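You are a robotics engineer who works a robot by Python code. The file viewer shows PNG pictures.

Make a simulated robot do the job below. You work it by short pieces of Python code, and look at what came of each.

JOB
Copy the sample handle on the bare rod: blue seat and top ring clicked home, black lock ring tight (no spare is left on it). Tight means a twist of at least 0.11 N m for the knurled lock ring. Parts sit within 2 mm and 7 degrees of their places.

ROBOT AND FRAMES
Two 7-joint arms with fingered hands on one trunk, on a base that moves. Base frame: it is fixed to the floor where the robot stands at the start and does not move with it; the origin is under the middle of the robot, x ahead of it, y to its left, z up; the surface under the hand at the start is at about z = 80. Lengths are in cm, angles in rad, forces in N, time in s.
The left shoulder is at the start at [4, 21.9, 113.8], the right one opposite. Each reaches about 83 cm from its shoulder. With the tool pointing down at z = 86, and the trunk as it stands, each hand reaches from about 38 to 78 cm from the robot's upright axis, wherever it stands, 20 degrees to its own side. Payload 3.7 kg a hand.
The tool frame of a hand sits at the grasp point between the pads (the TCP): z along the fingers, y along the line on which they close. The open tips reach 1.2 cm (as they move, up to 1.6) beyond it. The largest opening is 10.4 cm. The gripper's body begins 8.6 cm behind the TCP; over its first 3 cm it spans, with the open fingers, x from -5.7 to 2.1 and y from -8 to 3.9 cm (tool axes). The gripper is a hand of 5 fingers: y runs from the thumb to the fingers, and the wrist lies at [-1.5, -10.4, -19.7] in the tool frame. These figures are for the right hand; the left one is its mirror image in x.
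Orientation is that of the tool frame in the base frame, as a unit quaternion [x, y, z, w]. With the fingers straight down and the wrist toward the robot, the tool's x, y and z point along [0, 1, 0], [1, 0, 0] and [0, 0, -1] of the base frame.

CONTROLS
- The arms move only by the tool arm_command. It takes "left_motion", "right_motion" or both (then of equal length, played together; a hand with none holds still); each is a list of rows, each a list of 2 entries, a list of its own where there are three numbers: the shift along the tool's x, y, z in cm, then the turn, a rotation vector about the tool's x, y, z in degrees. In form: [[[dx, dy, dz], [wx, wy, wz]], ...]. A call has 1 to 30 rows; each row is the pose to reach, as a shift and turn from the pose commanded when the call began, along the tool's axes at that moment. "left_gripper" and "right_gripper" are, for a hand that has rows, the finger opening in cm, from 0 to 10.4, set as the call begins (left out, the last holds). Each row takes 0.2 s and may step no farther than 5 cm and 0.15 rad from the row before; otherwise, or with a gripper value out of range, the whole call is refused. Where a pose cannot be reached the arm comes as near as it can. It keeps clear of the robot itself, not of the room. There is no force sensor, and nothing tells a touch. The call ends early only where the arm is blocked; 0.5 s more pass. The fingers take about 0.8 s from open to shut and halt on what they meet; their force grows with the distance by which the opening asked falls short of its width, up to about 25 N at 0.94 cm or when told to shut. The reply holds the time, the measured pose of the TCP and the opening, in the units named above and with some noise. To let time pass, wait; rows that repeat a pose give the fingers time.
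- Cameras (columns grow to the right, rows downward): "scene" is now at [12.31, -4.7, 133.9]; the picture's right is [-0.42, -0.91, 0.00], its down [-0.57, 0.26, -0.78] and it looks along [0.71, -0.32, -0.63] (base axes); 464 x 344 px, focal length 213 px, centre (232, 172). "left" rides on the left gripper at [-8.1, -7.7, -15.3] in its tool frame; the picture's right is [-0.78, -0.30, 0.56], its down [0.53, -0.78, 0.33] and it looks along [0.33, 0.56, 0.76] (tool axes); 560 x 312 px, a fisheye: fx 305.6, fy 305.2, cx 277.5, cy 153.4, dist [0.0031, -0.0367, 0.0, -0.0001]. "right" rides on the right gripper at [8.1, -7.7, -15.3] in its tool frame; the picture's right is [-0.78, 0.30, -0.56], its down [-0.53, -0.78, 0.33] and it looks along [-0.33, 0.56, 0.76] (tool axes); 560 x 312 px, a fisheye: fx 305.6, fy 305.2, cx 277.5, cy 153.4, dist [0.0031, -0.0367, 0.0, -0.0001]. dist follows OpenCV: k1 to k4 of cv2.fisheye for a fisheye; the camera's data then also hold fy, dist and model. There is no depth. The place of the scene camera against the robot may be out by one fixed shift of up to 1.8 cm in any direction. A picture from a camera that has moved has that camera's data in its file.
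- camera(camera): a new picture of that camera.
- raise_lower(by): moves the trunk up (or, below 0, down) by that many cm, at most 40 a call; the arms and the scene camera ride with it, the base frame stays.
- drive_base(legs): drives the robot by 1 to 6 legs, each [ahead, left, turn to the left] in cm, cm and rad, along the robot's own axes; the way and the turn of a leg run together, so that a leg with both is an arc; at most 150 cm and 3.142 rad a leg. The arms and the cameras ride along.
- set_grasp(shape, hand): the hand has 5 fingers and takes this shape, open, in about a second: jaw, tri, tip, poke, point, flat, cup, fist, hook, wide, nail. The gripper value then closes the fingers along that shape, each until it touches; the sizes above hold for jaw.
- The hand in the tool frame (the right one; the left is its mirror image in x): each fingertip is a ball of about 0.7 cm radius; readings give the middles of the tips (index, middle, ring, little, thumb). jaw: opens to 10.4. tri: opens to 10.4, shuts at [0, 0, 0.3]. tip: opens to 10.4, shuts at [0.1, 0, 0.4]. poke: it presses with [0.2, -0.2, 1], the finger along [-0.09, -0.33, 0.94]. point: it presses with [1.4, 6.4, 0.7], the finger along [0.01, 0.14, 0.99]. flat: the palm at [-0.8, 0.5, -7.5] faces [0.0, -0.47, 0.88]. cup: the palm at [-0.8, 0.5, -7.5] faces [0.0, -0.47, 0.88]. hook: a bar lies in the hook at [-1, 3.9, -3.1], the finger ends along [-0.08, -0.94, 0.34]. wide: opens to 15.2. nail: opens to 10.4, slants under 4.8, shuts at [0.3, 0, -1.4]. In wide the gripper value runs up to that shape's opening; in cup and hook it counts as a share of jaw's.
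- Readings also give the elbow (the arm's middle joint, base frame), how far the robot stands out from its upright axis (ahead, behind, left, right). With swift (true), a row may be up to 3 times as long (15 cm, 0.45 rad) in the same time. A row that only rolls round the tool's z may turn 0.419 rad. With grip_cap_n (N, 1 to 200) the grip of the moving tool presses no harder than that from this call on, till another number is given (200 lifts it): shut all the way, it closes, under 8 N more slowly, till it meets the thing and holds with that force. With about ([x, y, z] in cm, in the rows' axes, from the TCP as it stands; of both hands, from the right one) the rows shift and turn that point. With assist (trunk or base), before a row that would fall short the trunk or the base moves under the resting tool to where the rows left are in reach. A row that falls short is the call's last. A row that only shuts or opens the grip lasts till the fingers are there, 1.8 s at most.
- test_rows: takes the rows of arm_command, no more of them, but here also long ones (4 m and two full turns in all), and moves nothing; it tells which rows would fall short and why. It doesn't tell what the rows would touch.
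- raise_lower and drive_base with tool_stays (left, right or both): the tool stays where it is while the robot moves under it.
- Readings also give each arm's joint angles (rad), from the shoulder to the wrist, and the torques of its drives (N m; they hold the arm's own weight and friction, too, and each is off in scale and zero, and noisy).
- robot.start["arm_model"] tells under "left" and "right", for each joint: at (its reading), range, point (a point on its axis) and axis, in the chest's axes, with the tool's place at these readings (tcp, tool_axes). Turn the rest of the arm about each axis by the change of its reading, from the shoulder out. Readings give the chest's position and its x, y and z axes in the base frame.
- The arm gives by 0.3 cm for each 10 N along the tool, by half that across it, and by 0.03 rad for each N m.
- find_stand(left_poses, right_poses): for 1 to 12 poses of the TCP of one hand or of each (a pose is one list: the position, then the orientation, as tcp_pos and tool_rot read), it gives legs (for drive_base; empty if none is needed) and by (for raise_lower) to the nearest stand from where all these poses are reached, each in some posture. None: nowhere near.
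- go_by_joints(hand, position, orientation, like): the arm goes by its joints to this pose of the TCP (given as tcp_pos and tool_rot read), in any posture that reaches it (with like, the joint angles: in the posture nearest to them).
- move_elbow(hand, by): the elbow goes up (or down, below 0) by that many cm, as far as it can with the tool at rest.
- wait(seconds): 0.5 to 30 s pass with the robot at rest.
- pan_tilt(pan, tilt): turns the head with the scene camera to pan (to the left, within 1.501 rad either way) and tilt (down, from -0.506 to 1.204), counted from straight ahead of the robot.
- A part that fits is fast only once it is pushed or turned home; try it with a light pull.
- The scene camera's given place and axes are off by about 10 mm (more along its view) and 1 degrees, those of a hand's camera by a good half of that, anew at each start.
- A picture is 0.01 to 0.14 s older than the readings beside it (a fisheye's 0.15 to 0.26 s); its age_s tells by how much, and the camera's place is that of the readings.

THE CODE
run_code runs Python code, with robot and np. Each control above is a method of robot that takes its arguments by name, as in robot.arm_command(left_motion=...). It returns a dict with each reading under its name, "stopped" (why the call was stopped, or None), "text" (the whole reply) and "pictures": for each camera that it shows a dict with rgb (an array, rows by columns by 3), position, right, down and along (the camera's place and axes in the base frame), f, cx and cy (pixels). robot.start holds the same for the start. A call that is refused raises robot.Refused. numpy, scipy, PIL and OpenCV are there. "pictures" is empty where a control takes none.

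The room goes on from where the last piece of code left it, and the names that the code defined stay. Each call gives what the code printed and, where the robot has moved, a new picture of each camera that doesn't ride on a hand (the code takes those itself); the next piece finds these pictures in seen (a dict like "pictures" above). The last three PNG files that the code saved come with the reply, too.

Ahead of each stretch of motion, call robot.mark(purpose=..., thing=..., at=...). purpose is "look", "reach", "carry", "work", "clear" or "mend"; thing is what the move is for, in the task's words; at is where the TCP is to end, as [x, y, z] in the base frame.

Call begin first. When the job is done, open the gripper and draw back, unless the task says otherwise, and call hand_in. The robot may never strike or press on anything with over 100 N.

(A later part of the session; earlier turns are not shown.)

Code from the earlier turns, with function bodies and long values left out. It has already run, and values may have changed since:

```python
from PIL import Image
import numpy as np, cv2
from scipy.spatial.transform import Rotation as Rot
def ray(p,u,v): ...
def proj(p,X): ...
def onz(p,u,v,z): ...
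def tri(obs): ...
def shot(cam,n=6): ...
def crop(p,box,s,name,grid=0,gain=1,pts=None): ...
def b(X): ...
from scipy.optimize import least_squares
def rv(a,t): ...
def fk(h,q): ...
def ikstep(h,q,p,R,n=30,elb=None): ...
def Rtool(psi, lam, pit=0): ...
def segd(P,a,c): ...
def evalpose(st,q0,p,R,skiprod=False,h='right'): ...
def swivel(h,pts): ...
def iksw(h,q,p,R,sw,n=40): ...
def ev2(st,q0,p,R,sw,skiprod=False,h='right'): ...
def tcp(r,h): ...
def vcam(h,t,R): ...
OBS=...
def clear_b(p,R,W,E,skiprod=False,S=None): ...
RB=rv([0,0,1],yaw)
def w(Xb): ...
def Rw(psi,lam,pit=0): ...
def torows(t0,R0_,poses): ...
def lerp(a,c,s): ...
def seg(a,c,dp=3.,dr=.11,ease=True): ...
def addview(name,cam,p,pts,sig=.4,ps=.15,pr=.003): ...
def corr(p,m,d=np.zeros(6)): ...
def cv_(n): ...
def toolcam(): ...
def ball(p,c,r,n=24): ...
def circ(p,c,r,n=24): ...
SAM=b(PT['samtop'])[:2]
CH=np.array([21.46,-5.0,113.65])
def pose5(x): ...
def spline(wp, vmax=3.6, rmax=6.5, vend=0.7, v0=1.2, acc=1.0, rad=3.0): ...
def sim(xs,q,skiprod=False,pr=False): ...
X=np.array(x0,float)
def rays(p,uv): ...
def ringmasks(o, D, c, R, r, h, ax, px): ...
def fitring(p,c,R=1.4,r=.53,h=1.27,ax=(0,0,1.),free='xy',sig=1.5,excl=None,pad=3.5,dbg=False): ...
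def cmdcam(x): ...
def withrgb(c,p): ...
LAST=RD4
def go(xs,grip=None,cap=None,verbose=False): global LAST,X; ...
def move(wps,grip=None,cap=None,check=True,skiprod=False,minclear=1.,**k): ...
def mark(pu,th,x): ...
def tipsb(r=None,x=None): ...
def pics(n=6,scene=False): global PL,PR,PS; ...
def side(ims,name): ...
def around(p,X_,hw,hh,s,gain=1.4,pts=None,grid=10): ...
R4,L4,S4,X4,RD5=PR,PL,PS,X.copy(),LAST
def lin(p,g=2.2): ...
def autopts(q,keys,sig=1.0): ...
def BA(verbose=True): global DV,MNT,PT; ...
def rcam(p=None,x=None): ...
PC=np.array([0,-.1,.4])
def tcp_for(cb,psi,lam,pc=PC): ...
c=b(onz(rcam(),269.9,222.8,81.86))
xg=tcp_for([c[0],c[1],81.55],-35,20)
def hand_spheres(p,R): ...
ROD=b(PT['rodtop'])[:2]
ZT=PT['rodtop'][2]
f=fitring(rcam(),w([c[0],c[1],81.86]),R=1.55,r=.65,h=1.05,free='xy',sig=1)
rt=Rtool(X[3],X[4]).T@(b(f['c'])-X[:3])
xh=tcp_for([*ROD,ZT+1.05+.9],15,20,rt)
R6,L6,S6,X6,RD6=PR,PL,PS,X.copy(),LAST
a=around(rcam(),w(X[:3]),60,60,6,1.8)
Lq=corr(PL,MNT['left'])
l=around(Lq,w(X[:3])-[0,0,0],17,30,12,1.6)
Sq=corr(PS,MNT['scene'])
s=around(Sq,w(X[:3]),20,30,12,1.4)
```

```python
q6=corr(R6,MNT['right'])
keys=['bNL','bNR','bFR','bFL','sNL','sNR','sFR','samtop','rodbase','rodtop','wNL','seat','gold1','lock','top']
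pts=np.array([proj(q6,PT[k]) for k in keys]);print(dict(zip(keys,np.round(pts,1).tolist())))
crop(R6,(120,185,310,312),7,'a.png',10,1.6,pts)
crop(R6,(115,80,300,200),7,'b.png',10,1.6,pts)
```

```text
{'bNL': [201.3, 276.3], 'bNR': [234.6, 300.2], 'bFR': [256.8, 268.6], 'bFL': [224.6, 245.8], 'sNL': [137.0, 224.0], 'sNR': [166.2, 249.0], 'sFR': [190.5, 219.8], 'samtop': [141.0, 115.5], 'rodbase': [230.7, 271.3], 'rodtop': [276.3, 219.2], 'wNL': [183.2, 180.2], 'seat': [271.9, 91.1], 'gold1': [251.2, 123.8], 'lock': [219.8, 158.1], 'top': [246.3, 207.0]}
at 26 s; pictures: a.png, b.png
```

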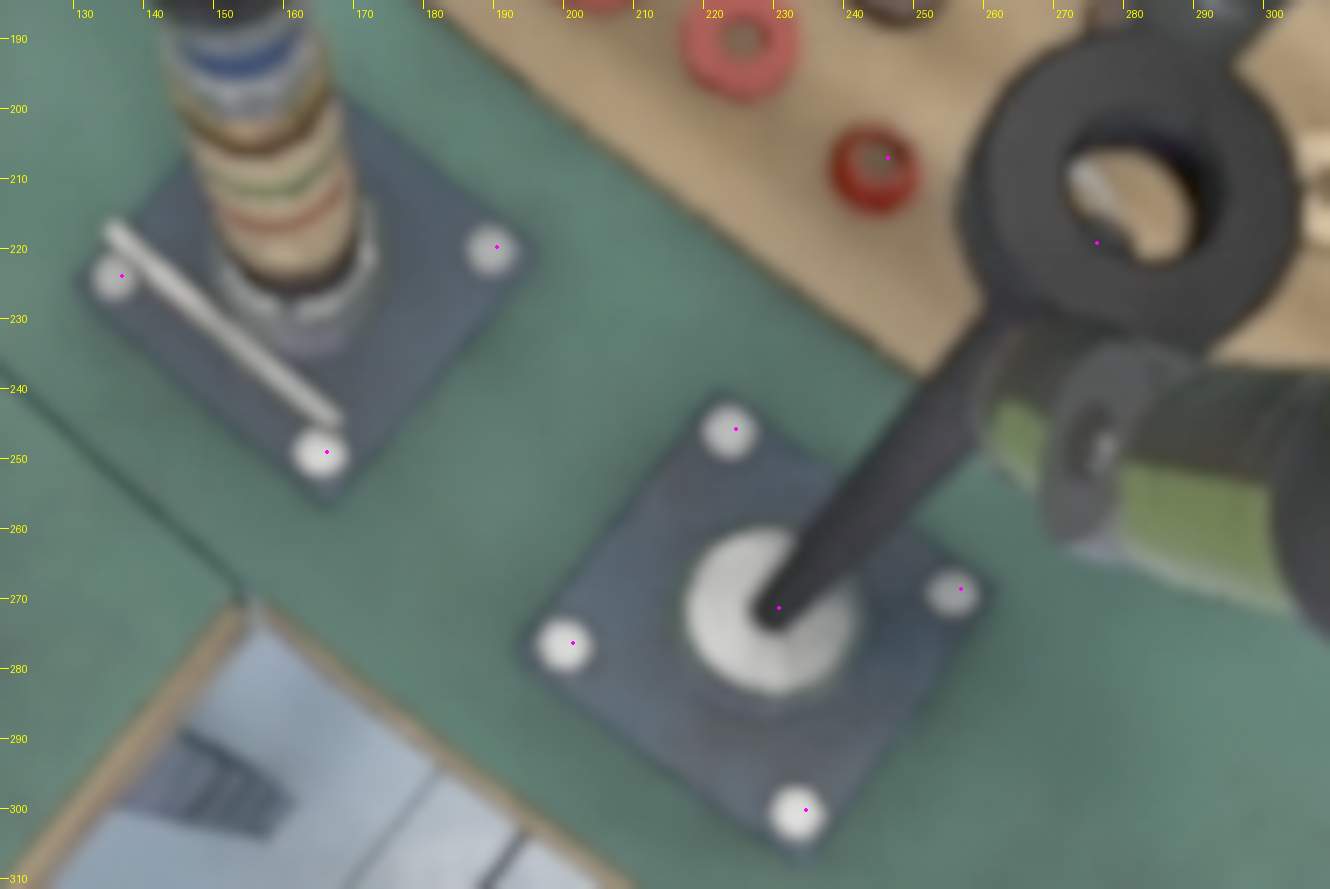

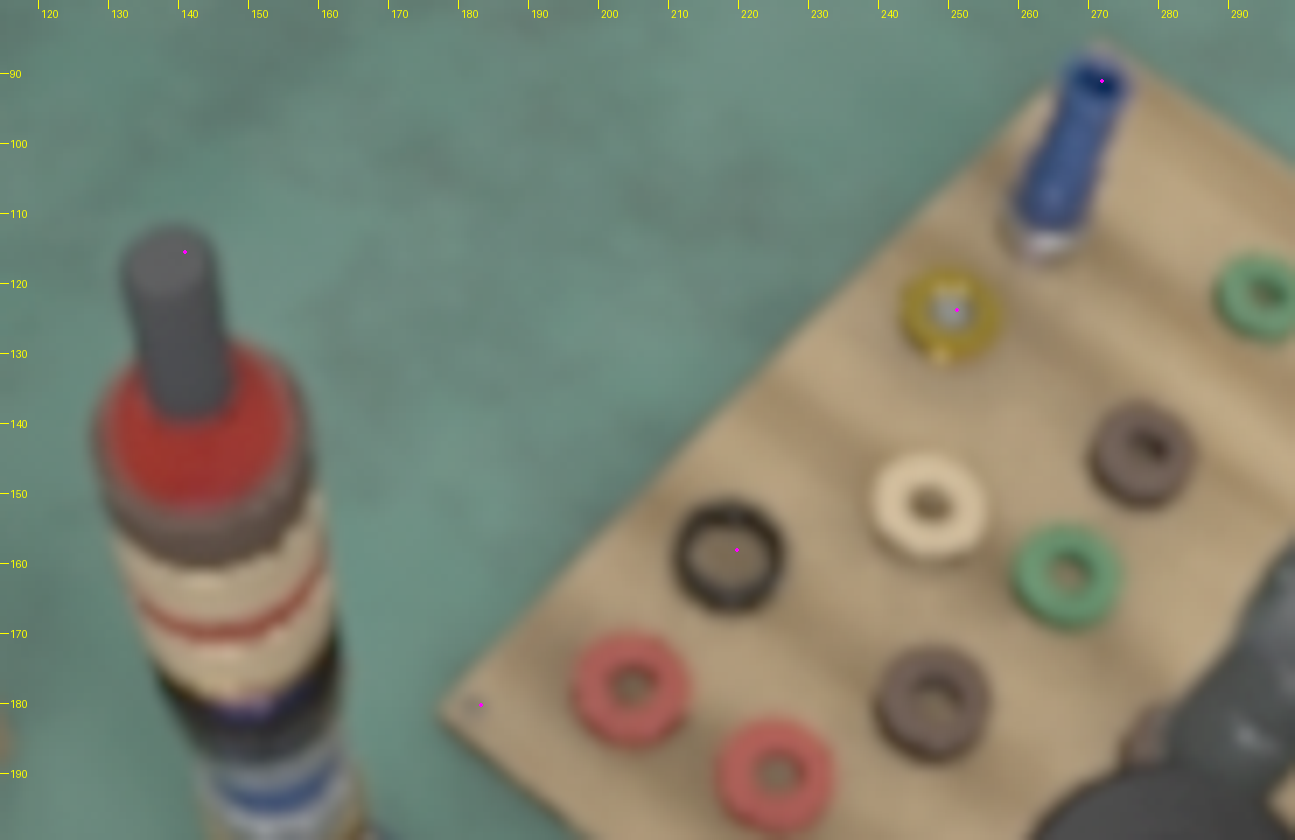

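```python
d=autopts(q6,['red1','red2','brown1','cork3','green1','brown3','green2'])
d.update(bNL=(200.2,276.7),bNR=(233.5,300.8),bFR=(255.7,269.2),bFL=(223.6,246.1),sNL=(136,224.3),sNR=(165.3,249.3),sFR=(189.7,220.2),samtop=(138.5,116.7),rodbase=(229.8,271.7),wNL=(182,180.4),seat=(271.3,91.2),gold1=(250.3,124),lock=(218.9,158.2),top=(245.1,207.1))
addview('R6','right',R6,d,.3);BA(False)
ROD=b(PT['rodtop'])[:2];ZT=PT['rodtop'][2]
def samp(p,uv):
    uv=np.asarray(uv,np.float32);sh=uv.shape[:-1];uv=uv.reshape(-1,1,2)
    from scipy.ndimage import map_coordinates
    return np.stack([map_coordinates(p['rgb'][...,c].astype(float),[uv[:,0,1],uv[:,0,0]],order=3,mode='nearest') for c in range(3)],-1).reshape(*sh,3)
def rodprofile(q,z0,z1,axis=None):
    ax=PT['rodtop'] if axis is None else axis;dn=q['position']-ax;dn[2]=0;dn/=np.linalg.norm(dn);s_=np.cross([0,0,1],dn);ss=np.arange(-1,1.001,.02)
    G=np.array([[[*(ax[:2]+s_[:2]*s),z] for s in ss] for z in np.linspace(z0,z1,12)]);I=samp(q,proj(q,G.reshape(-1,3))).reshape(12,-1,3).mean((0,2));g=np.gradient(I)
    def pk(m,sg):
        gg=np.where(m,np.maximum(sg*g,0),0);gg=np.maximum(gg-.4*gg.max(),0);return (gg*ss).sum()/gg.sum()
    e0,e1=pk(ss<0,-1),pk(ss>0,1);return round((e0+e1)/2,3),round(e1-e0,3),s_
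q6=cv_('R6')
for z in(86,90,94,97,100): print(z,rodprofile(q6,z-1,z+1))
lq=corr(L6,MNT['left'],DV['L2']);print('left',rodprofile(lq,107,108.3),proj(lq,PT['rodtop']),proj(lq,PT['samtop']))
rp=pose5(X)[0]+pose5(X)[1]@rt
f=fitring(q6,rp,R=1.5,r=.62,h=1.05,free='xyRr',sig=1,pad=2);print(b(f['c']),f['R'],f['r'],f['uv'],'rod',ROD,ZT)
def ringpts(q,c,R,r,h): return np.vstack([circ(q,c,R),circ(q,c,r),circ(q,c-[0,0,h],r),circ(q,c-[0,0,h],R)])
a=around(q6,rp,35,35,11,2,np.vstack([ringpts(q6,f['c'],f['R'],f['r'],1.05),circ(q6,PT['rodtop'],.5,40)]))
l=around(lq,rp-[0,0,1],18,20,19,1.8,np.vstack([ringpts(lq,f['c'],f['R'],f['r'],1.05),circ(lq,PT['rodtop'],.5)]));side([a,l],'a.png')
```

```text
tip [ 0.27 -0.12]
tip [-0.4  1. ]
tip [-1.48 -1.26]
tip [ 0.98 -2.97]
L0 rms 0.13 [-0.01  0.   -0.02] [0.   0.03 0.02] []
L2 rms 0.2 [ 0.08  0.03 -0.05] [0.   0.02 0.07] []
R1 rms 0.16 [-0.1   0.03  0.01] [-0.02 -0.04 -0.04] []
S1 rms 0.15 [-0.02 -0.01  0.08] [ 0.    0.03 -0.01] []
R0 rms 0.31 [-0.06 -0.04  0.03] [-0.04  0.   -0.01] []
S0 rms 0.17 [ 0.01  0.   -0.05] [-0.03 -0.03 -0.02] []
R3 rms 0.24 [ 0.01 -0.05 -0.14] [-0.01  0.01  0.02] []
R4 rms 0.09 [0.   0.14 0.12] [ 0.09 -0.01 -0.01] []
R6 rms 0.1 [ 0.11 -0.1   0.01] [-0.01  0.04  0.01] []
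left [-0.17  0.28  0.58] [-0.42 -0.28 -0.15]
right [-0.42 -0.03 -0.48] [-0.27 -0.14 -0.09]
scene [ 0.29  0.13 -2.46] [0.09 0.47 0.08]
sd mount R [0.06 0.07 0.16] [0.13 0.14 0.16] sd butt [0.13 0.13 0.21]
butt [29.09  0.89 81.85]
cork4 [22.86 -0.34 82.  ]
rodbase [ 0.04  0.37 82.8 ]
rodtop [  0.05   0.37 108.79]
wFL [36.05 15.93 80.87]
86 (np.float64(0.028), np.float64(1.085), array([-0.59, -0.81,  0.  ]))
90 (np.float64(0.037), np.float64(1.082), array([-0.59, -0.81,  0.  ]))
94 (np.float64(0.057), np.float64(1.146), array([-0.59, -0.81,  0.  ]))
97 (np.float64(0.068), np.float64(1.141), array([-0.59, -0.81,  0.  ]))
100 (np.float64(0.08), np.float64(1.156), array([-0.59, -0.81,  0.  ]))
left (np.float64(-0.03), np.float64(1.123), array([-0.9 , -0.43,  0.  ])) [542.13  68.57] [449.35  69.63]
[  0.19   0.31 110.75] 1.5507543079325337 0.6666641380797736 [283.62 210.36] rod [0.05 0.37] 108.78846544527697
at 26 s; pictures: a.png
```

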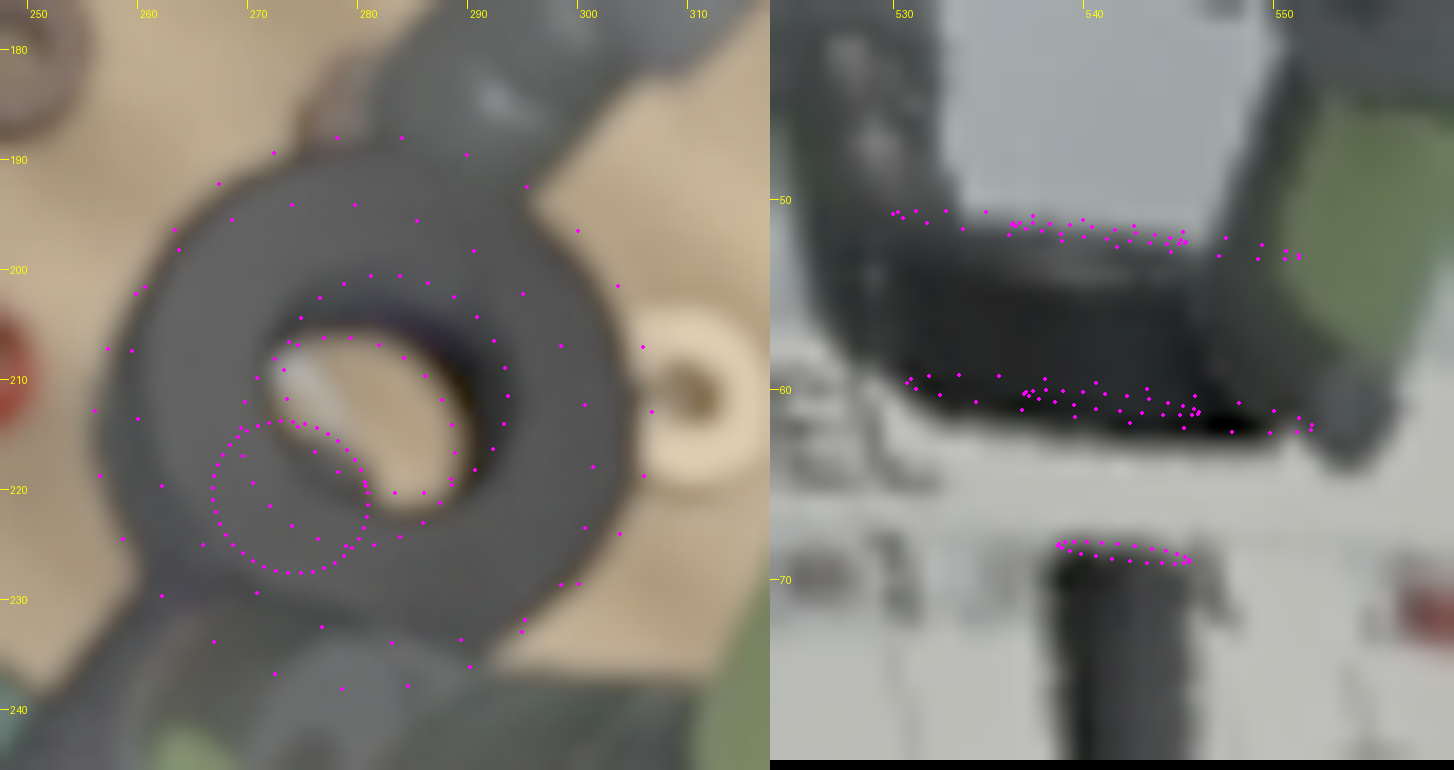

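```python
def capsule_mask(q,uv,x,r):
    # True where a pixel is covered by (or near) thumb or index
    t,R=pose5(x);ft=np.array(r['right_fingertips']);qq=corr(cmdcam(x),MNT['right']) if q.get('isright') else q
    out=np.zeros(len(uv),bool)
    for tip,dirn,rad in((ft[4],np.array([-.15,-.45,-.88]),.95),(ft[0],np.array([0,.55,-.83]),.8)):
        if q.get('isright') and tip[1]>0: continue
        for s in np.arange(0,4,.4):
            c=t+R@(tip+dirn*s);cu=proj(qq,c);rp=np.linalg.norm(ball(qq,c,rad,8)-cu,axis=1).max();out|=np.linalg.norm(uv-cu,axis=1)<rp
    return out
def ringcurves(q,c,ax,R,r,h,n=48):
    e1=np.cross(ax,[1,0,0]);e1/=np.linalg.norm(e1);e2=np.cross(ax,e1);t=np.linspace(0,2*np.pi,n,endpoint=False);N=np.outer(np.cos(t),e1)+np.outer(np.sin(t),e2)
    return N,[c+R*N,c-h*ax+R*N,c+r*N,c-h*ax+r*N]
def findedges(q,c,ax,R,r,h,x=None,rd=None,span=2.5,internal=True,minG=4):
    N,C=ringcurves(q,c,ax,R,r,h);out=[];o=q['position']
    for j,P in enumerate(C):
        V_=o-P;V_/=np.linalg.norm(V_,axis=1)[:,None];fac=(V_*N).sum(1);up=V_@ax
        if j==0: ok=(fac<.02)|(internal&(fac*h*q['f']/np.linalg.norm(o-c)>3))
        if j==1: ok=fac>0.02
        if j==2: ok=((fac>0)|(internal&(-fac*h*q['f']/np.linalg.norm(o-c)>3)))&(up>.5)
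        if j==3:
            top=P+V_*(h/np.maximum(up,1e-3))[:,None];ok=np.linalg.norm(top-c,axis=1)<r-.06
        uv=proj(q,P);tg=np.roll(uv,-1,0)-np.roll(uv,1,0);nn=np.c_[tg[:,1],-tg[:,0]];nn/=np.linalg.norm(nn,axis=1)[:,None]
        if x is not None: ok&=~capsule_mask(q,uv,x,rd)
        ok&=(uv[:,0]>3)&(uv[:,0]<q['rgb'].shape[1]-4)&(uv[:,1]>3)&(uv[:,1]<q['rgb'].shape[0]-4)
        if not ok.any(): continue
        s=np.arange(-span-1,span+1.01,.25);I=samp(q,uv[ok][:,None]+nn[ok][:,None]*s[None,:,None]);G=np.linalg.norm(np.gradient(I,axis=1),axis=2)*4/1.73
        for i,g in zip(np.where(ok)[0],G):
            k=4+np.argmax(g[4:-4])
            if g[k]<minG or g[k]<g[k-1] or g[k]<g[k+1]: continue
            ds=.25*.5*(g[k-1]-g[k+1])/(g[k-1]-2*g[k]+g[k+1]-1e-9);out.append((j,i,uv[i]+nn[i]*(s[k]+ds),nn[i],min(g[k]/12,1)))
    return out
def edgefit(qs,c,R,r,h,ax=(0,0,1.),x=None,rd=None,sz=.01,sa=.001,sR=.03,spans=(3,2,1.5),internal=True):
    p0=np.r_[c,ax[0],ax[1],R,r,h];p=p0.copy();sg=np.array([1,1,sz,sa,sa,sR,sR,sR])
    def un(p): a=np.array([p[3],p[4],1.]);return p[:3],a/np.linalg.norm(a),p[5],p[6],p[7]
    for span in spans:
        E=[findedges(q,*un(p),x,rd,span,internal) for q in qs]
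        def res(p):
            o=[(p-p0)/sg*.3]
            for q,e in zip(qs,E):
                if not e: continue
                uv=np.array([proj(q,P) for P in ringcurves(q,*un(p))[1]]);o.append([((uv[j,i]-m)@n)*wt for j,i,m,n,wt in e])
            return np.concatenate(o)
        s=least_squares(res,p,loss='cauchy',f_scale=.4,x_scale=np.minimum(sg,.1));p=s.x
    c,ax,R,r,h=un(p);return dict(c=c,ax=ax,R=R,r=r,h=h,E=E,med=np.median(np.abs(s.fun[8:])),n=[len(e) for e in E])
q6['isright']=True
lq=corr(L6,MNT['left'],DV['L2']+np.r_[0,0,.05,0,0,0])
for kw in(dict(sz=.01,sa=.001),dict(sz=.3,sa=.1)):
    f=edgefit([q6,lq] if kw['sz']>.1 else [q6],rp-[0,0,.1],1.48,.62,1.05,x=X,rd=LAST,sR=.05,**kw);print(b(f['c']),RB.T@f['ax'],f['R'],f['r'],f['h'],f['med'],f['n'])
def fitpts(q,f): return np.vstack([proj(q,P) for P in ringcurves(q,f['c'],f['ax'],f['R'],f['r'],f['h'])[1]])
a=around(q6,rp,35,35,9,2,fitpts(q6,f));a2=around(q6,rp,35,35,9,2,[e[2] for e in f['E'][0]])
l=around(lq,rp-[0,0,1],18,20,15,1.8,fitpts(lq,f));side([a,a2,l],'a.png');print('rod',ROD,RB.T@np.array([-.59,-.81,0]))
```

```text
[  0.13   0.32 110.65] [-0.  0.  1.] 1.5692729475837033 0.6396073803018487 0.7644587067919514 0.15128406156443147 [75]
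[  0.14   0.33 110.65] [-0.07  0.02  1.  ] 1.5560900669243154 0.6443839361484324 0.9748060147445134 0.1784746728307418 [74, 26]
rod [0.05 0.37] [-0.08 -1.    0.  ]
at 26 s; pictures: a.png
```

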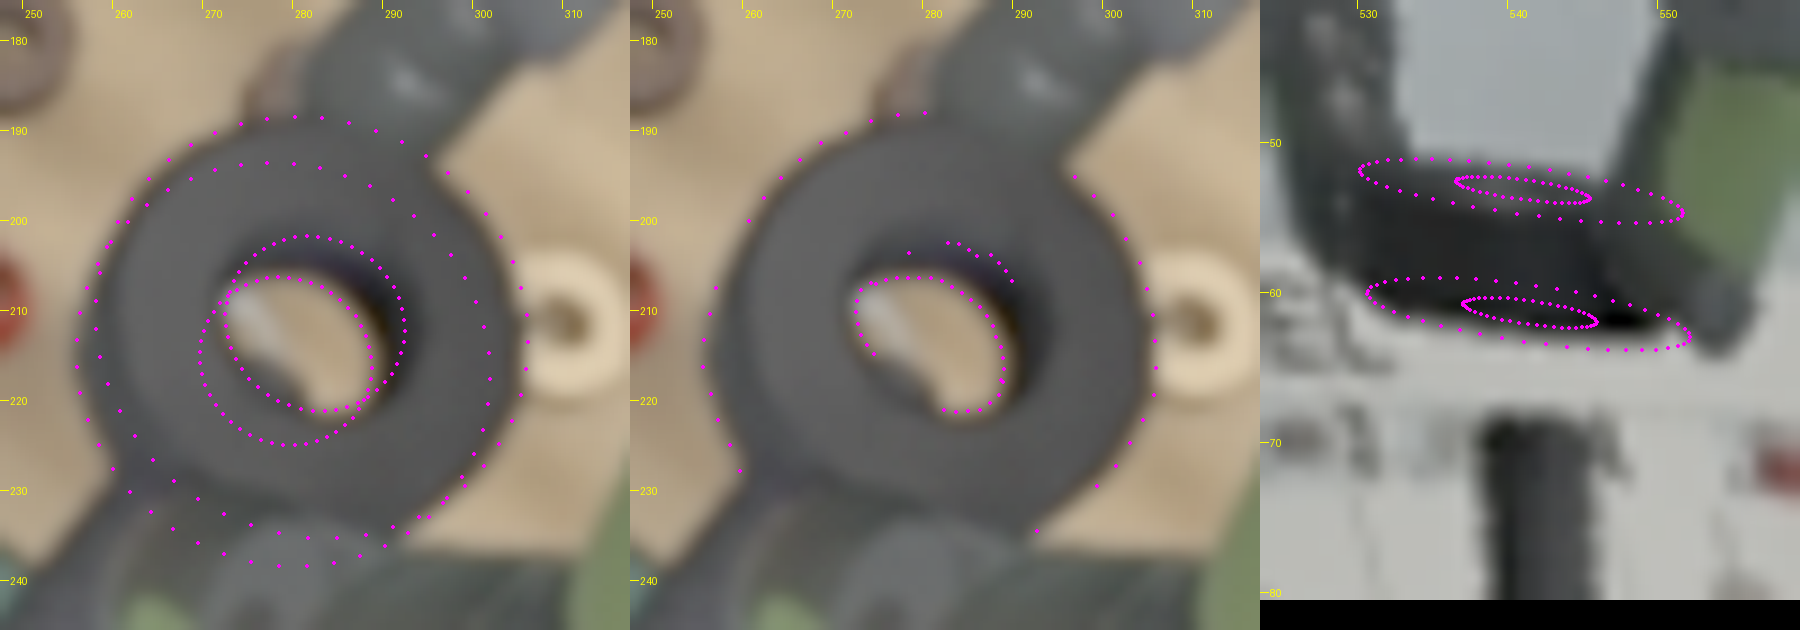

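```python
x1=X+[-.13,-.02,0,0,0]
go([x1+[0,0,-.4,0,0],x1+[0,0,-.8,0,0],x1+[0,0,-1.15,0,0]])
def trio(name='a.png',dz=0):
    a=around(rcam(),w(X[:3]),45,45,8,1.8);Lq=corr(PL,MNT['left']);l=around(Lq,w(X[:3])-[0,0,dz],18,30,12,1.6);side([a,l],name)
pics(6);trio();R7,L7,X7=PR,PL,X.copy()
```

```text
t 26.9 X [  0.28   0.32 109.67  15.    20.  ] err [-0.04 -0.02  0.02] [-0.06 -0.1   0.06] w 2.48 tips [0.08, 1.92, 0.39] [0.09, -2.24, 0.34] elb [  5. -37. 131.] q [2.246, 0.578, -1.74, 2.197, -1.719, 1.346, -1.073] stopped None
at 27 s; pictures: scene, a.png
```

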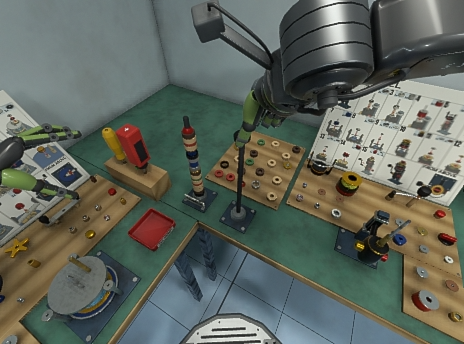

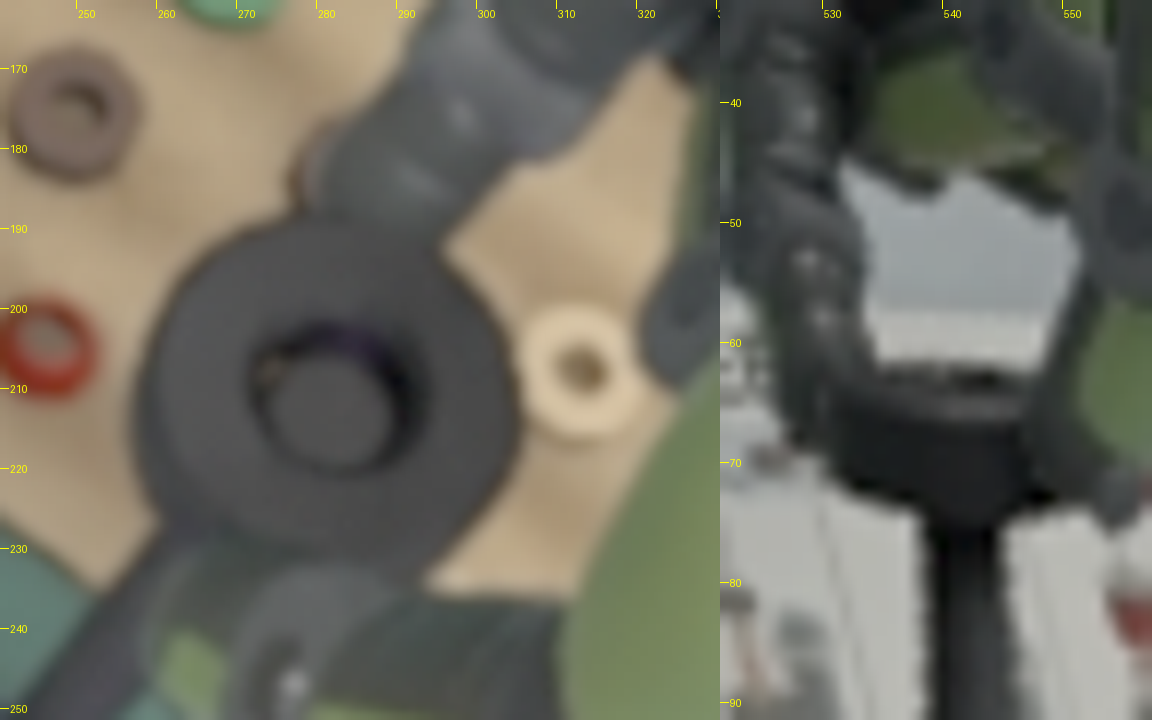

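```python
def ringc(x,pc): return x[:3]+Rtool(x[3],x[4])@pc
pc=np.array([0.05,-.2,.5]);c0=ringc(X,pc)+[0,-.06,0];print(c0)
def slide(c0,z,psi,lam,pc): return tcp_for([c0[0],c0[1],z],psi,lam,pc)
move([slide(c0,104.5,15,25,pc),slide(c0,97,15,25,pc)],skiprod=True,vmax=2.2,v0=.6,acc=.5,rad=1)
pics(6,True);R8,L8,X8=PR,PL,X.copy()
Image.fromarray(PR['rgb']).resize((1120,624),Image.BICUBIC).save('r.png')
side([crop(PL,(470,20,560,190),5,None,10,1.6),crop(PS,(200,40,330,200),5,None,10,1.5)],'a.png')
```

```text
[  0.03   0.42 109.22]
rows 9 clear (11.6, 'sample', array([  0.,   0., 101.,  15.,  25.]))
t 29.1 X [ 0.29  0.23 97.43 15.   25.  ] err [-0.22  0.03 -0.  ] [0.18 0.2  0.2 ] w 2.47 tips [0.08, 1.92, 0.39] [0.09, -2.24, 0.34] elb [  8. -35. 124.] q [1.983, 0.592, -1.948, 2.363, -2.229, 1.248, -0.752] stopped None
at 29 s; pictures: scene, r.png, a.png
```

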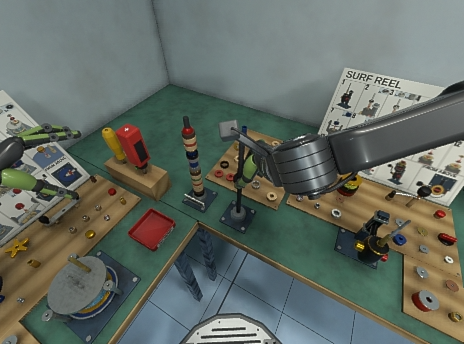

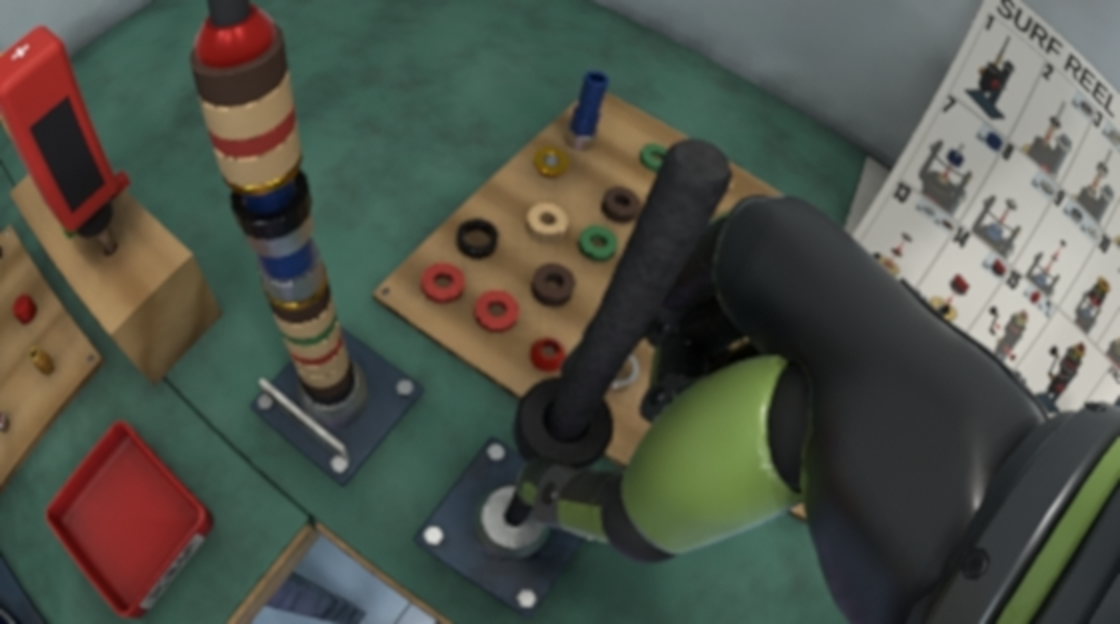

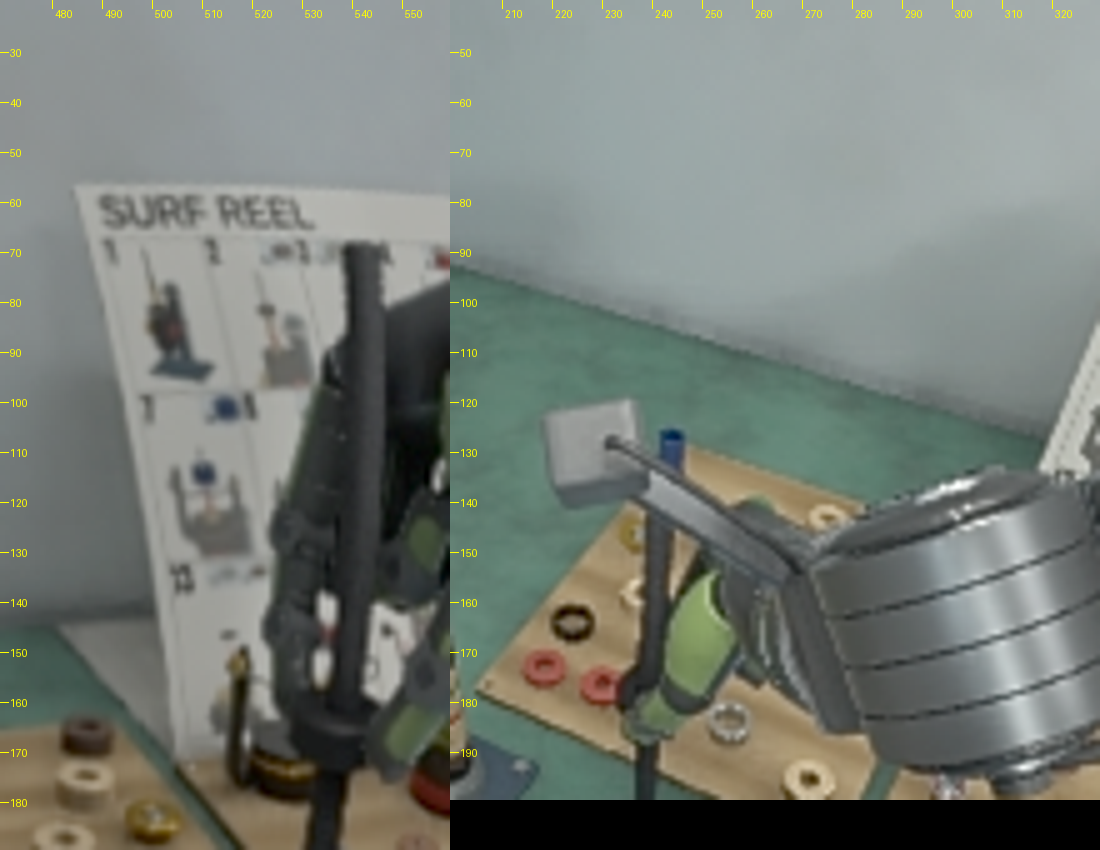

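```python
move([slide(c0,83.85,15,25,pc)],skiprod=True,vmax=2.5,v0=.8,acc=.6,vend=.4)
mark('clear','black butt ring',X)
go([X],grip=4.0)
pics(6,True);R9,L9,X9=PR,PL,X.copy()
Image.fromarray(PR['rgb']).resize((1120,624),Image.BICUBIC).save('r.png')
side([crop(PL,(480,130,560,290),5,None,10,1.6),crop(PS,(200,110,330,240),6,None,10,1.5)],'a.png')
lq=corr(L4,MNT['left'],DV['L2']);t,R=pose5(X4)
for uv in[(466,171),(480,155),(488,156),(497,155),(505,146)]:
    d=R.T@ray(lq,*uv);o=R.T@(lq['position']-t)
    print(uv,[o+d*(y-o[1])/d[1] for y in((-2.9,) if uv[0]==466 else (0,2,4))])
```

```text
rows 9 clear (5.6, 'shaft', array([ 0.,  0., 84., 15., 25.]))
t 31.2 X [ 0.29  0.23 84.28 15.   25.  ] err [ 0.02  0.02 -0.07] [0.18 0.2  0.2 ] w 2.47 tips [0.14, 1.83, 0.4] [0.09, -2.24, 0.34] elb [ 10. -32. 115.] q [1.644, 0.517, -2.143, 2.265, -2.698, 1.25, -0.588] stopped None
t 32.5 X [ 0.29  0.23 84.28 15.   25.  ] err [-0.01  0.03 -0.09] [0.17 0.24 0.05] w 3.91 tips [-0.02, 2.67, 0.4] [-0.02, -2.81, 0.34] elb [ 10. -32. 115.] q [1.642, 0.517, -2.143, 2.264, -2.698, 1.25, -0.586] stopped None
(466, 171) [array([-0.04, -2.9 ,  1.52])]
(480, 155) [array([-1.19,  0.  , -2.1 ]), array([-0.97,  2.  , -1.15]), array([-0.76,  4.  , -0.21])]
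(488, 156) [array([-2.99,  0.  , -2.86]), array([-2.83,  2.  , -1.94]), array([-2.68,  4.  , -1.02])]
(497, 155) [array([-4.8 ,  0.  , -4.14]), array([-4.71,  2.  , -3.26]), array([-4.61,  4.  , -2.39])]
(505, 146) [array([-5.67,  0.  , -6.86]), array([-5.59,  2.  , -6.07]), array([-5.52,  4.  , -5.28])]
at 33 s; pictures: scene, r.png, a.png
```

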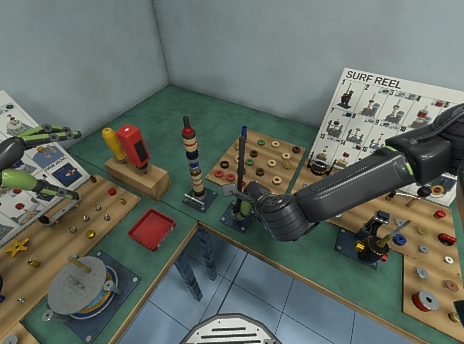

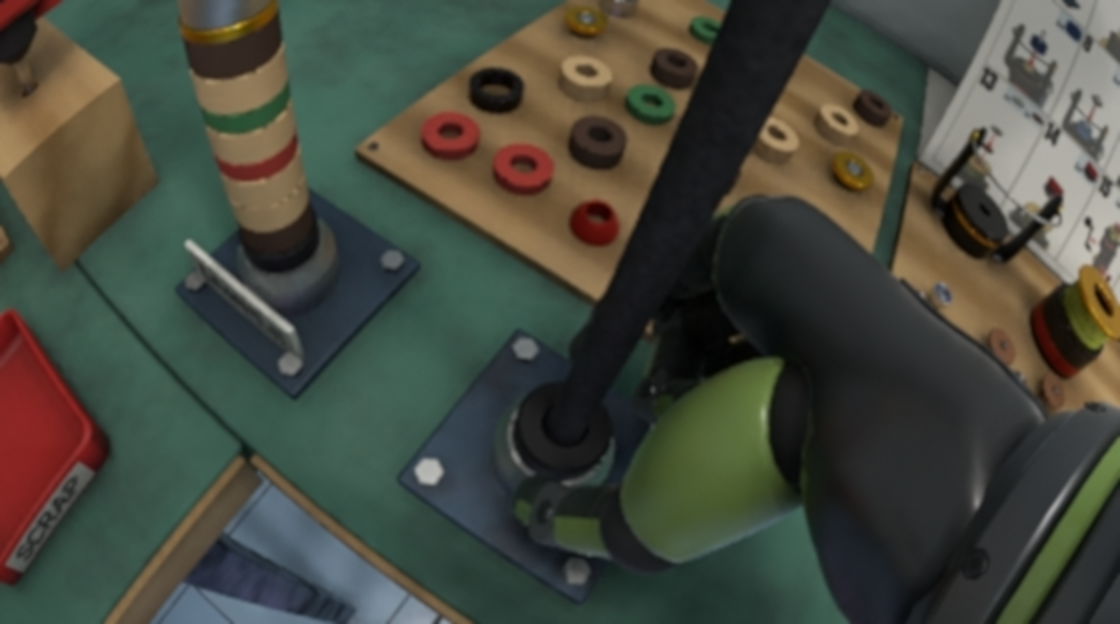

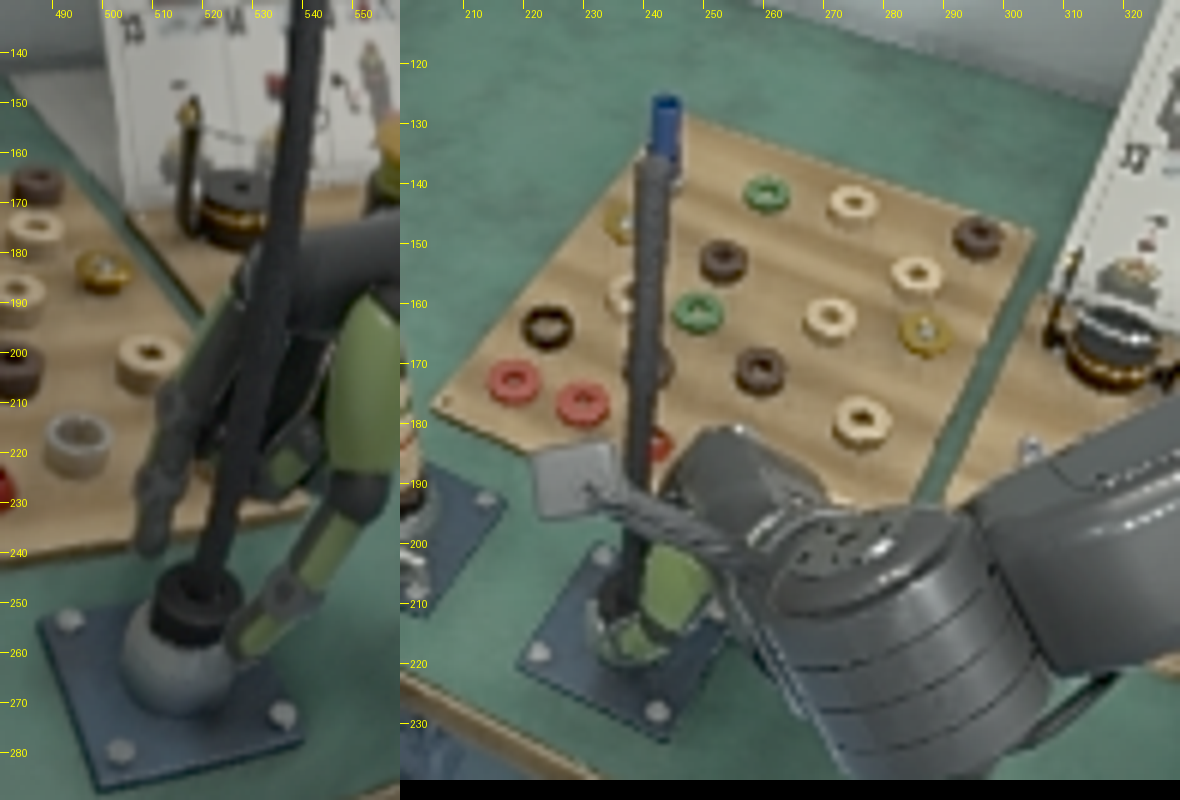

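```python
ZB=80.74
PARTS={k:b(PT[k]) for k in ['brown1','brown2','brown3','brown4','cork1','cork2','cork3','cork4','cork5','cork6','red1','red2','green1','green2','gold1','gold2','seat','hood','lock','top']}
RAD={k:1.42 for k in PARTS};RAD.update(seat=1.25,hood=1.25,top=1.12)
for k,v in PARTS.items(): print(k,v,end='; ')
print()
def fingerspheres(op):
    i=np.array([0,op/2+.67,.42]);t=np.array([0,-op/2-.86,.32]);di=np.array([0,.5,-.87]);dt=np.array([-.1,-.45,-.88])
    return [(i,.7),(i+di,.75),(i+2*di,.85),(i+3.5*di,.9),(t,.75),(t+dt,.85),(t+2*dt,.95),(t+3.5*dt,1.),(np.array([-1,2,-2.3]),.9),(np.array([-2.8,2,-3]),.9),(np.array([-4.5,2,-4.2]),.9)]
def nbclear(k,x,present,op=4.):
    R=Rtool(x[3],x[4]);best=(9,'')
    for c,r in fingerspheres(op):
        P=x[:3]+R@c
        for n in present:
            if n==k: continue
            dr=max(np.hypot(*(P[:2]-PARTS[n][:2]))-RAD[n],0);dz=max(P[2]-PARTS[n][2],0);d=np.hypot(dr,dz)-r
            if d<best[0]: best=(round(float(d),2),n)
    return best
def choose(k,present,q,lams=(23,),op=4.,zg=81.5,pr=False):
    out=[]
    for lam in lams:
        for psi in range(-55,91,5):
            x=tcp_for([*PARTS[k][:2],zg],psi,lam);nb=nbclear(k,x,present,op)
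            p,R=pose5(x);qq,e,m=iksw('right',q,p-CH,R,np.radians(115));pts=fk('right',qq)[2]+CH
            c=clear_b(x[:3],Rtool(psi,lam),b(pts[5]),b(pts[3]),False,b(pts[1]))
            sc=min(nb[0],.6)*5+min(c[0],3.5)*.7+min(m.min(),.15)*15-abs(psi-15)*.008-100*e+(lam-23)*.03
            out.append((round(sc,2),psi,lam,nb,(float(c[0]),c[1]),round(float(m.min()),2)))
    out.sort(key=lambda o:-o[0]);return out
present=set(PARTS);qq=np.array([1.6,.4,-2.1,1.5,-2.2,.9,-1.])
for k in ['brown2','cork2','cork4','red2','cork3','green1','cork1','brown1','gold1','seat','hood','lock','gold2','cork6','red1','cork5','brown3','top']:
    o=choose(k,present,qq,zg=85.5 if k=='seat' else 81.5);print(k,o[0],o[1]);present.discard(k)
```

```text
brown1 [14.71  7.09 82.01]; brown2 [17.44  1.56 82.  ]; brown3 [24.32  7.07 82.  ]; brown4 [33.78 -5.46 82.  ]; cork1 [10.04 -5.59 82.  ]; cork2 [16.65 -4.62 82.  ]; cork3 [18.94 10.38 82.01]; cork4 [22.86 -0.34 82.  ]; cork5 [28.6  -3.44 82.01]; cork6 [32.61  2.12 82.  ]; red1 [10.3  12.98 81.55]; red2 [10.75  8.9  81.65]; green1 [20.    6.58 81.64]; green2 [31.51  7.39 81.53]; gold1 [24.23 13.53 81.97]; gold2 [24.42 -5.45 81.85]; seat [28.99 13.54 87.6 ]; hood [11.87  0.43 81.96]; lock [14.68 13.43 81.68]; top [10.35  4.57 81.71]; 
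brown2 (np.float64(7.66), 20, 23, (0.69, 'hood'), (5.5, 'shaft'), 0.38) (np.float64(7.61), 25, 23, (0.74, 'cork4'), (5.5, 'shaft'), 0.41)
cork2 (np.float64(7.38), -25, 23, (1.3, 'cork1'), (3.9, 'rod'), 0.39) (np.float64(7.38), -20, 23, (1.13, 'cork1'), (3.9, 'bail'), 0.38)
cork4 (np.float64(7.08), 20, 23, (0.94, 'cork5'), (2.7, 'bail'), 0.43) (np.float64(6.98), -40, 23, (0.7, 'gold2'), (3.1, 'bail'), 0.46)
red2 (np.float64(7.39), 35, 23, (0.63, 'brown1'), (3.3, 'rod'), 0.43) (np.float64(7.34), 40, 23, (0.63, 'brown1'), (3.3, 'rod'), 0.44)
cork3 (np.float64(6.99), 0, 23, (0.57, 'brown1'), (2.9, 'rod'), 0.47) (np.float64(6.56), 5, 23, (0.39, 'brown1'), (3.7, 'rod'), 0.47)
green1 (np.float64(6.95), 50, 23, (0.53, 'brown3'), (5.4, 'seat'), 0.14) (np.float64(5.7), 45, 23, (0.25, 'brown3'), (5.5, 'seat'), 0.48)
cork1 (np.float64(7.26), 60, 23, (1.36, 'hood'), (3.4, 'shaft'), 0.31) (np.float64(6.81), 55, 23, (1.57, 'hood'), (2.7, 'shaft'), 0.34)
brown1 (np.float64(7.46), 45, 23, (0.6, 'top'), (5.8, 'rod'), 0.45) (np.float64(7.42), 50, 23, (0.77, 'top'), (6.1, 'rod'), 0.46)
gold1 (np.float64(5.97), -25, 23, (0.58, 'seat'), (1.7, 'seat'), 0.4) (np.float64(5.8), -30, 23, (0.75, 'brown3'), (1.3, 'rod'), 0.36)
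seat (np.float64(6.85), 15, 23, (5.08, 'brown3'), (2.3, 'seat'), 0.53) (np.float64(6.82), 10, 23, (5.23, 'brown3'), (2.3, 'seat'), 0.53)
hood (np.float64(7.46), 45, 23, (2.28, 'top'), (4.2, 'rod'), 0.39) (np.float64(7.43), 40, 23, (2.51, 'top'), (3.5, 'rod'), 0.38)
lock (np.float64(7.45), 45, 23, (0.71, 'red1'), (5.5, 'sample'), 0.48) (np.float64(7.42), 50, 23, (0.95, 'red1'), (5.6, 'seat'), 0.49)
gold2 (np.float64(4.62), -55, 23, (2.88, 'cork5'), (-0.1, 'bail'), 0.46) (np.float64(4.38), -50, 23, (2.65, 'cork5'), (-0.5, 'bail'), 0.45)
cork6 (np.float64(7.63), 15, 23, (1.68, 'cork5'), (3.4, 'poster4'), 0.51) (np.float64(7.6), 20, 23, (1.47, 'cork5'), (3.5, 'poster4'), 0.52)
red1 (np.float64(7.38), 55, 23, (2.98, 'top'), (3.7, 'sample'), 0.47) (np.float64(7.34), 60, 23, (2.84, 'top'), (4.3, 'sample'), 0.34)
cork5 (np.float64(5.76), 30, 23, (0.63, 'brown4'), (0.9, 'bail'), 0.48) (np.float64(5.71), 35, 23, (0.63, 'brown4'), (0.9, 'bail'), 0.25)
brown3 (np.float64(7.69), 15, 23, (1.65, 'green2'), (5.1, 'seat'), 0.48) (np.float64(7.66), 10, 23, (1.65, 'green2'), (5.4, 'seat'), 0.47)
top (np.float64(6.83), 60, 23, (9, ''), (2.8, 'rod'), 0.43) (np.float64(6.33), 55, 23, (9, ''), (2.1, 'rod'), 0.42)
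at 33 s; pictures: none, as the robot has not moved
```

```python
def blob(q,P,rad,thr=.5):
    uv=proj(q,P);im=q['rgb'].astype(float).mean(2)
    for it in range(4):
        u0,v0=np.round(uv).astype(int);n=int(rad+3)
        if v0+n>=im.shape[0] or u0-n<0 or v0-n<0: return None
        g=np.stack(np.meshgrid(np.arange(u0-n,u0+n+1),np.arange(v0-n,v0+n+1)),-1);I=im[g[...,1],g[...,0]];d=np.linalg.norm(g-uv,axis=2)
        lo=np.median(I[(d>rad)&(d<rad+1.5)]);hi=np.percentile(I[d<rad*.6],50)
        if hi-lo<12: return None
        wt=np.clip(((I-lo)/(hi-lo)-.3)/.4,0,1)*(d<rad+1);uv=(g*wt[...,None]).sum((0,1))/wt.sum()
    return uv
def register(q,top=True,pr=False):
    obs=[]
    for k in['bNL','bNR','bFR','bFL','sNR','sFR']:
        uv=blob(q,PT[k],4.3)
        if uv is not None: obs.append((PT[k],uv))
    if top:
        f=edgefit([q],PT['samtop'],.55,.0001,2.5,sz=.001,sR=.003,spans=(4,2,1.5));obs.append((PT['samtop'],proj(q,f['c'])))
    P=np.array([o[0] for o in obs]);uv=np.array([o[1] for o in obs]);t=pose5(X)[0];z6=np.zeros(6)
    def mk(d):
        dd=d.copy();dd[:3]+=Rot.from_rotvec(d[3:]).apply(q['position']-t)-(q['position']-t);return corr(q,z6,dd)
    s=least_squares(lambda d:np.r_[(proj(mk(d),P)-uv).ravel()/.25,d[:3]/.08,d[3:]/.005],z6,loss='soft_l1')
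    if pr: print('reg',len(obs),RB.T@s.x[:3],np.degrees(s.x[3:]),'res',np.abs(s.fun[:-6]).max()*.25)
    o=mk(s.x);o['isright']=True;return o,RB.T@s.x[:3]
Xs=X.copy()
X=X6;qa,d=register(rcam(R6,X6),pr=True);print([rodprofile(qa,z-1,z+1)[0] for z in(90,95,100)])
f=edgefit([qa],rp-[0,0,.1],1.55,.64,1.0,x=X6,rd=RD6,sz=.01,sa=.1,sR=.02);print('ring at hover',b(f['c']),RB.T@f['ax'])
X=X7;qa,d=register(rcam(R7,X7),pr=True);print([rodprofile(qa,z-1,z+1)[0] for z in(90,95,100)],'rodtop seen',b(onz(qa,282,213.3,ZT)),'cmd frame',b(onz(rcam(R7,X7),282,213.3,ZT)))
X=X8;qa=rcam(R8,X8);f=edgefit([qa],PT['rodtop'],.55,.0001,3,sz=.1,sR=.01,spans=(6,3,1.5));print('rodtop close, cmd frame',b(f['c']),f['R'],f['n'],[rodprofile(qa,z-1,z+1)[:2] for z in(100,103,106)])
a=around(qa,PT['rodtop'],30,30,10,2,fitpts(qa,f))
X=X9;q9=rcam(R9,X9);print([rodprofile(q9,z-1,z+1)[:2] for z in(88,92,96)])
X=Xs
side([a,around(rcam(R7,X7),PT['rodtop'],20,20,15,2.4,grid=5)],'a.png')
for k,o in {'bailL':[(corr(L4,MNT['left'],DV['L2']),518,149.5),(cv_('R1'),197,147),(cv_('S1'),311.3,151.5)],'bailR':[(cv_('R1'),217,182),(cv_('S1'),334,160)],'rotor':[(cv_('R1'),199.5,170),(corr(L4,MNT['left'],DV['L2']),528,166.5)]}.items(): print(k,b(tri(o)[0]),tri(o)[1])
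```

```text
reg 7 [ 0.06 -0.03  0.02] [-0.17  0.01  0.24] res 0.32081577833400843
[np.float64(0.043), np.float64(0.065), np.float64(0.093)]
ring at hover [  0.17   0.3  110.65] [-0.05  0.01  1.  ]
reg 7 [ 0.05 -0.08 -0.11] [-0.05  0.05  0.34] res 0.5855590212483435
[np.float64(0.052), np.float64(0.089), np.float64(0.108)] rodtop seen [  0.18   0.16 108.79] cmd frame [  0.18   0.24 108.79]
rodtop close, cmd frame [ -1.39   0.07 109.88] 0.4618188769674032 [34] [(np.float64(0.025), np.float64(1.393)), (np.float64(0.133), np.float64(1.238)), (np.float64(-0.209), np.float64(0.475))]
[(np.float64(0.033), np.float64(1.399)), (np.float64(-0.204), np.float64(0.483)), (np.float64(0.16), np.float64(1.196))]
bailL [ 27.99 -11.05  87.56] [array([0.6, 0.5]), array([ 0.4, -0.7]), array([-0.2, -0.1])]
bailR [ 28.21 -18.55  87.  ] [array([-0.5, -1.5]), array([0.9, 0.5])]
rotor [ 28.19 -14.74  83.11] [array([ 0.2, -0.8]), array([0.5, 0.4])]
at 33 s; pictures: a.png
```

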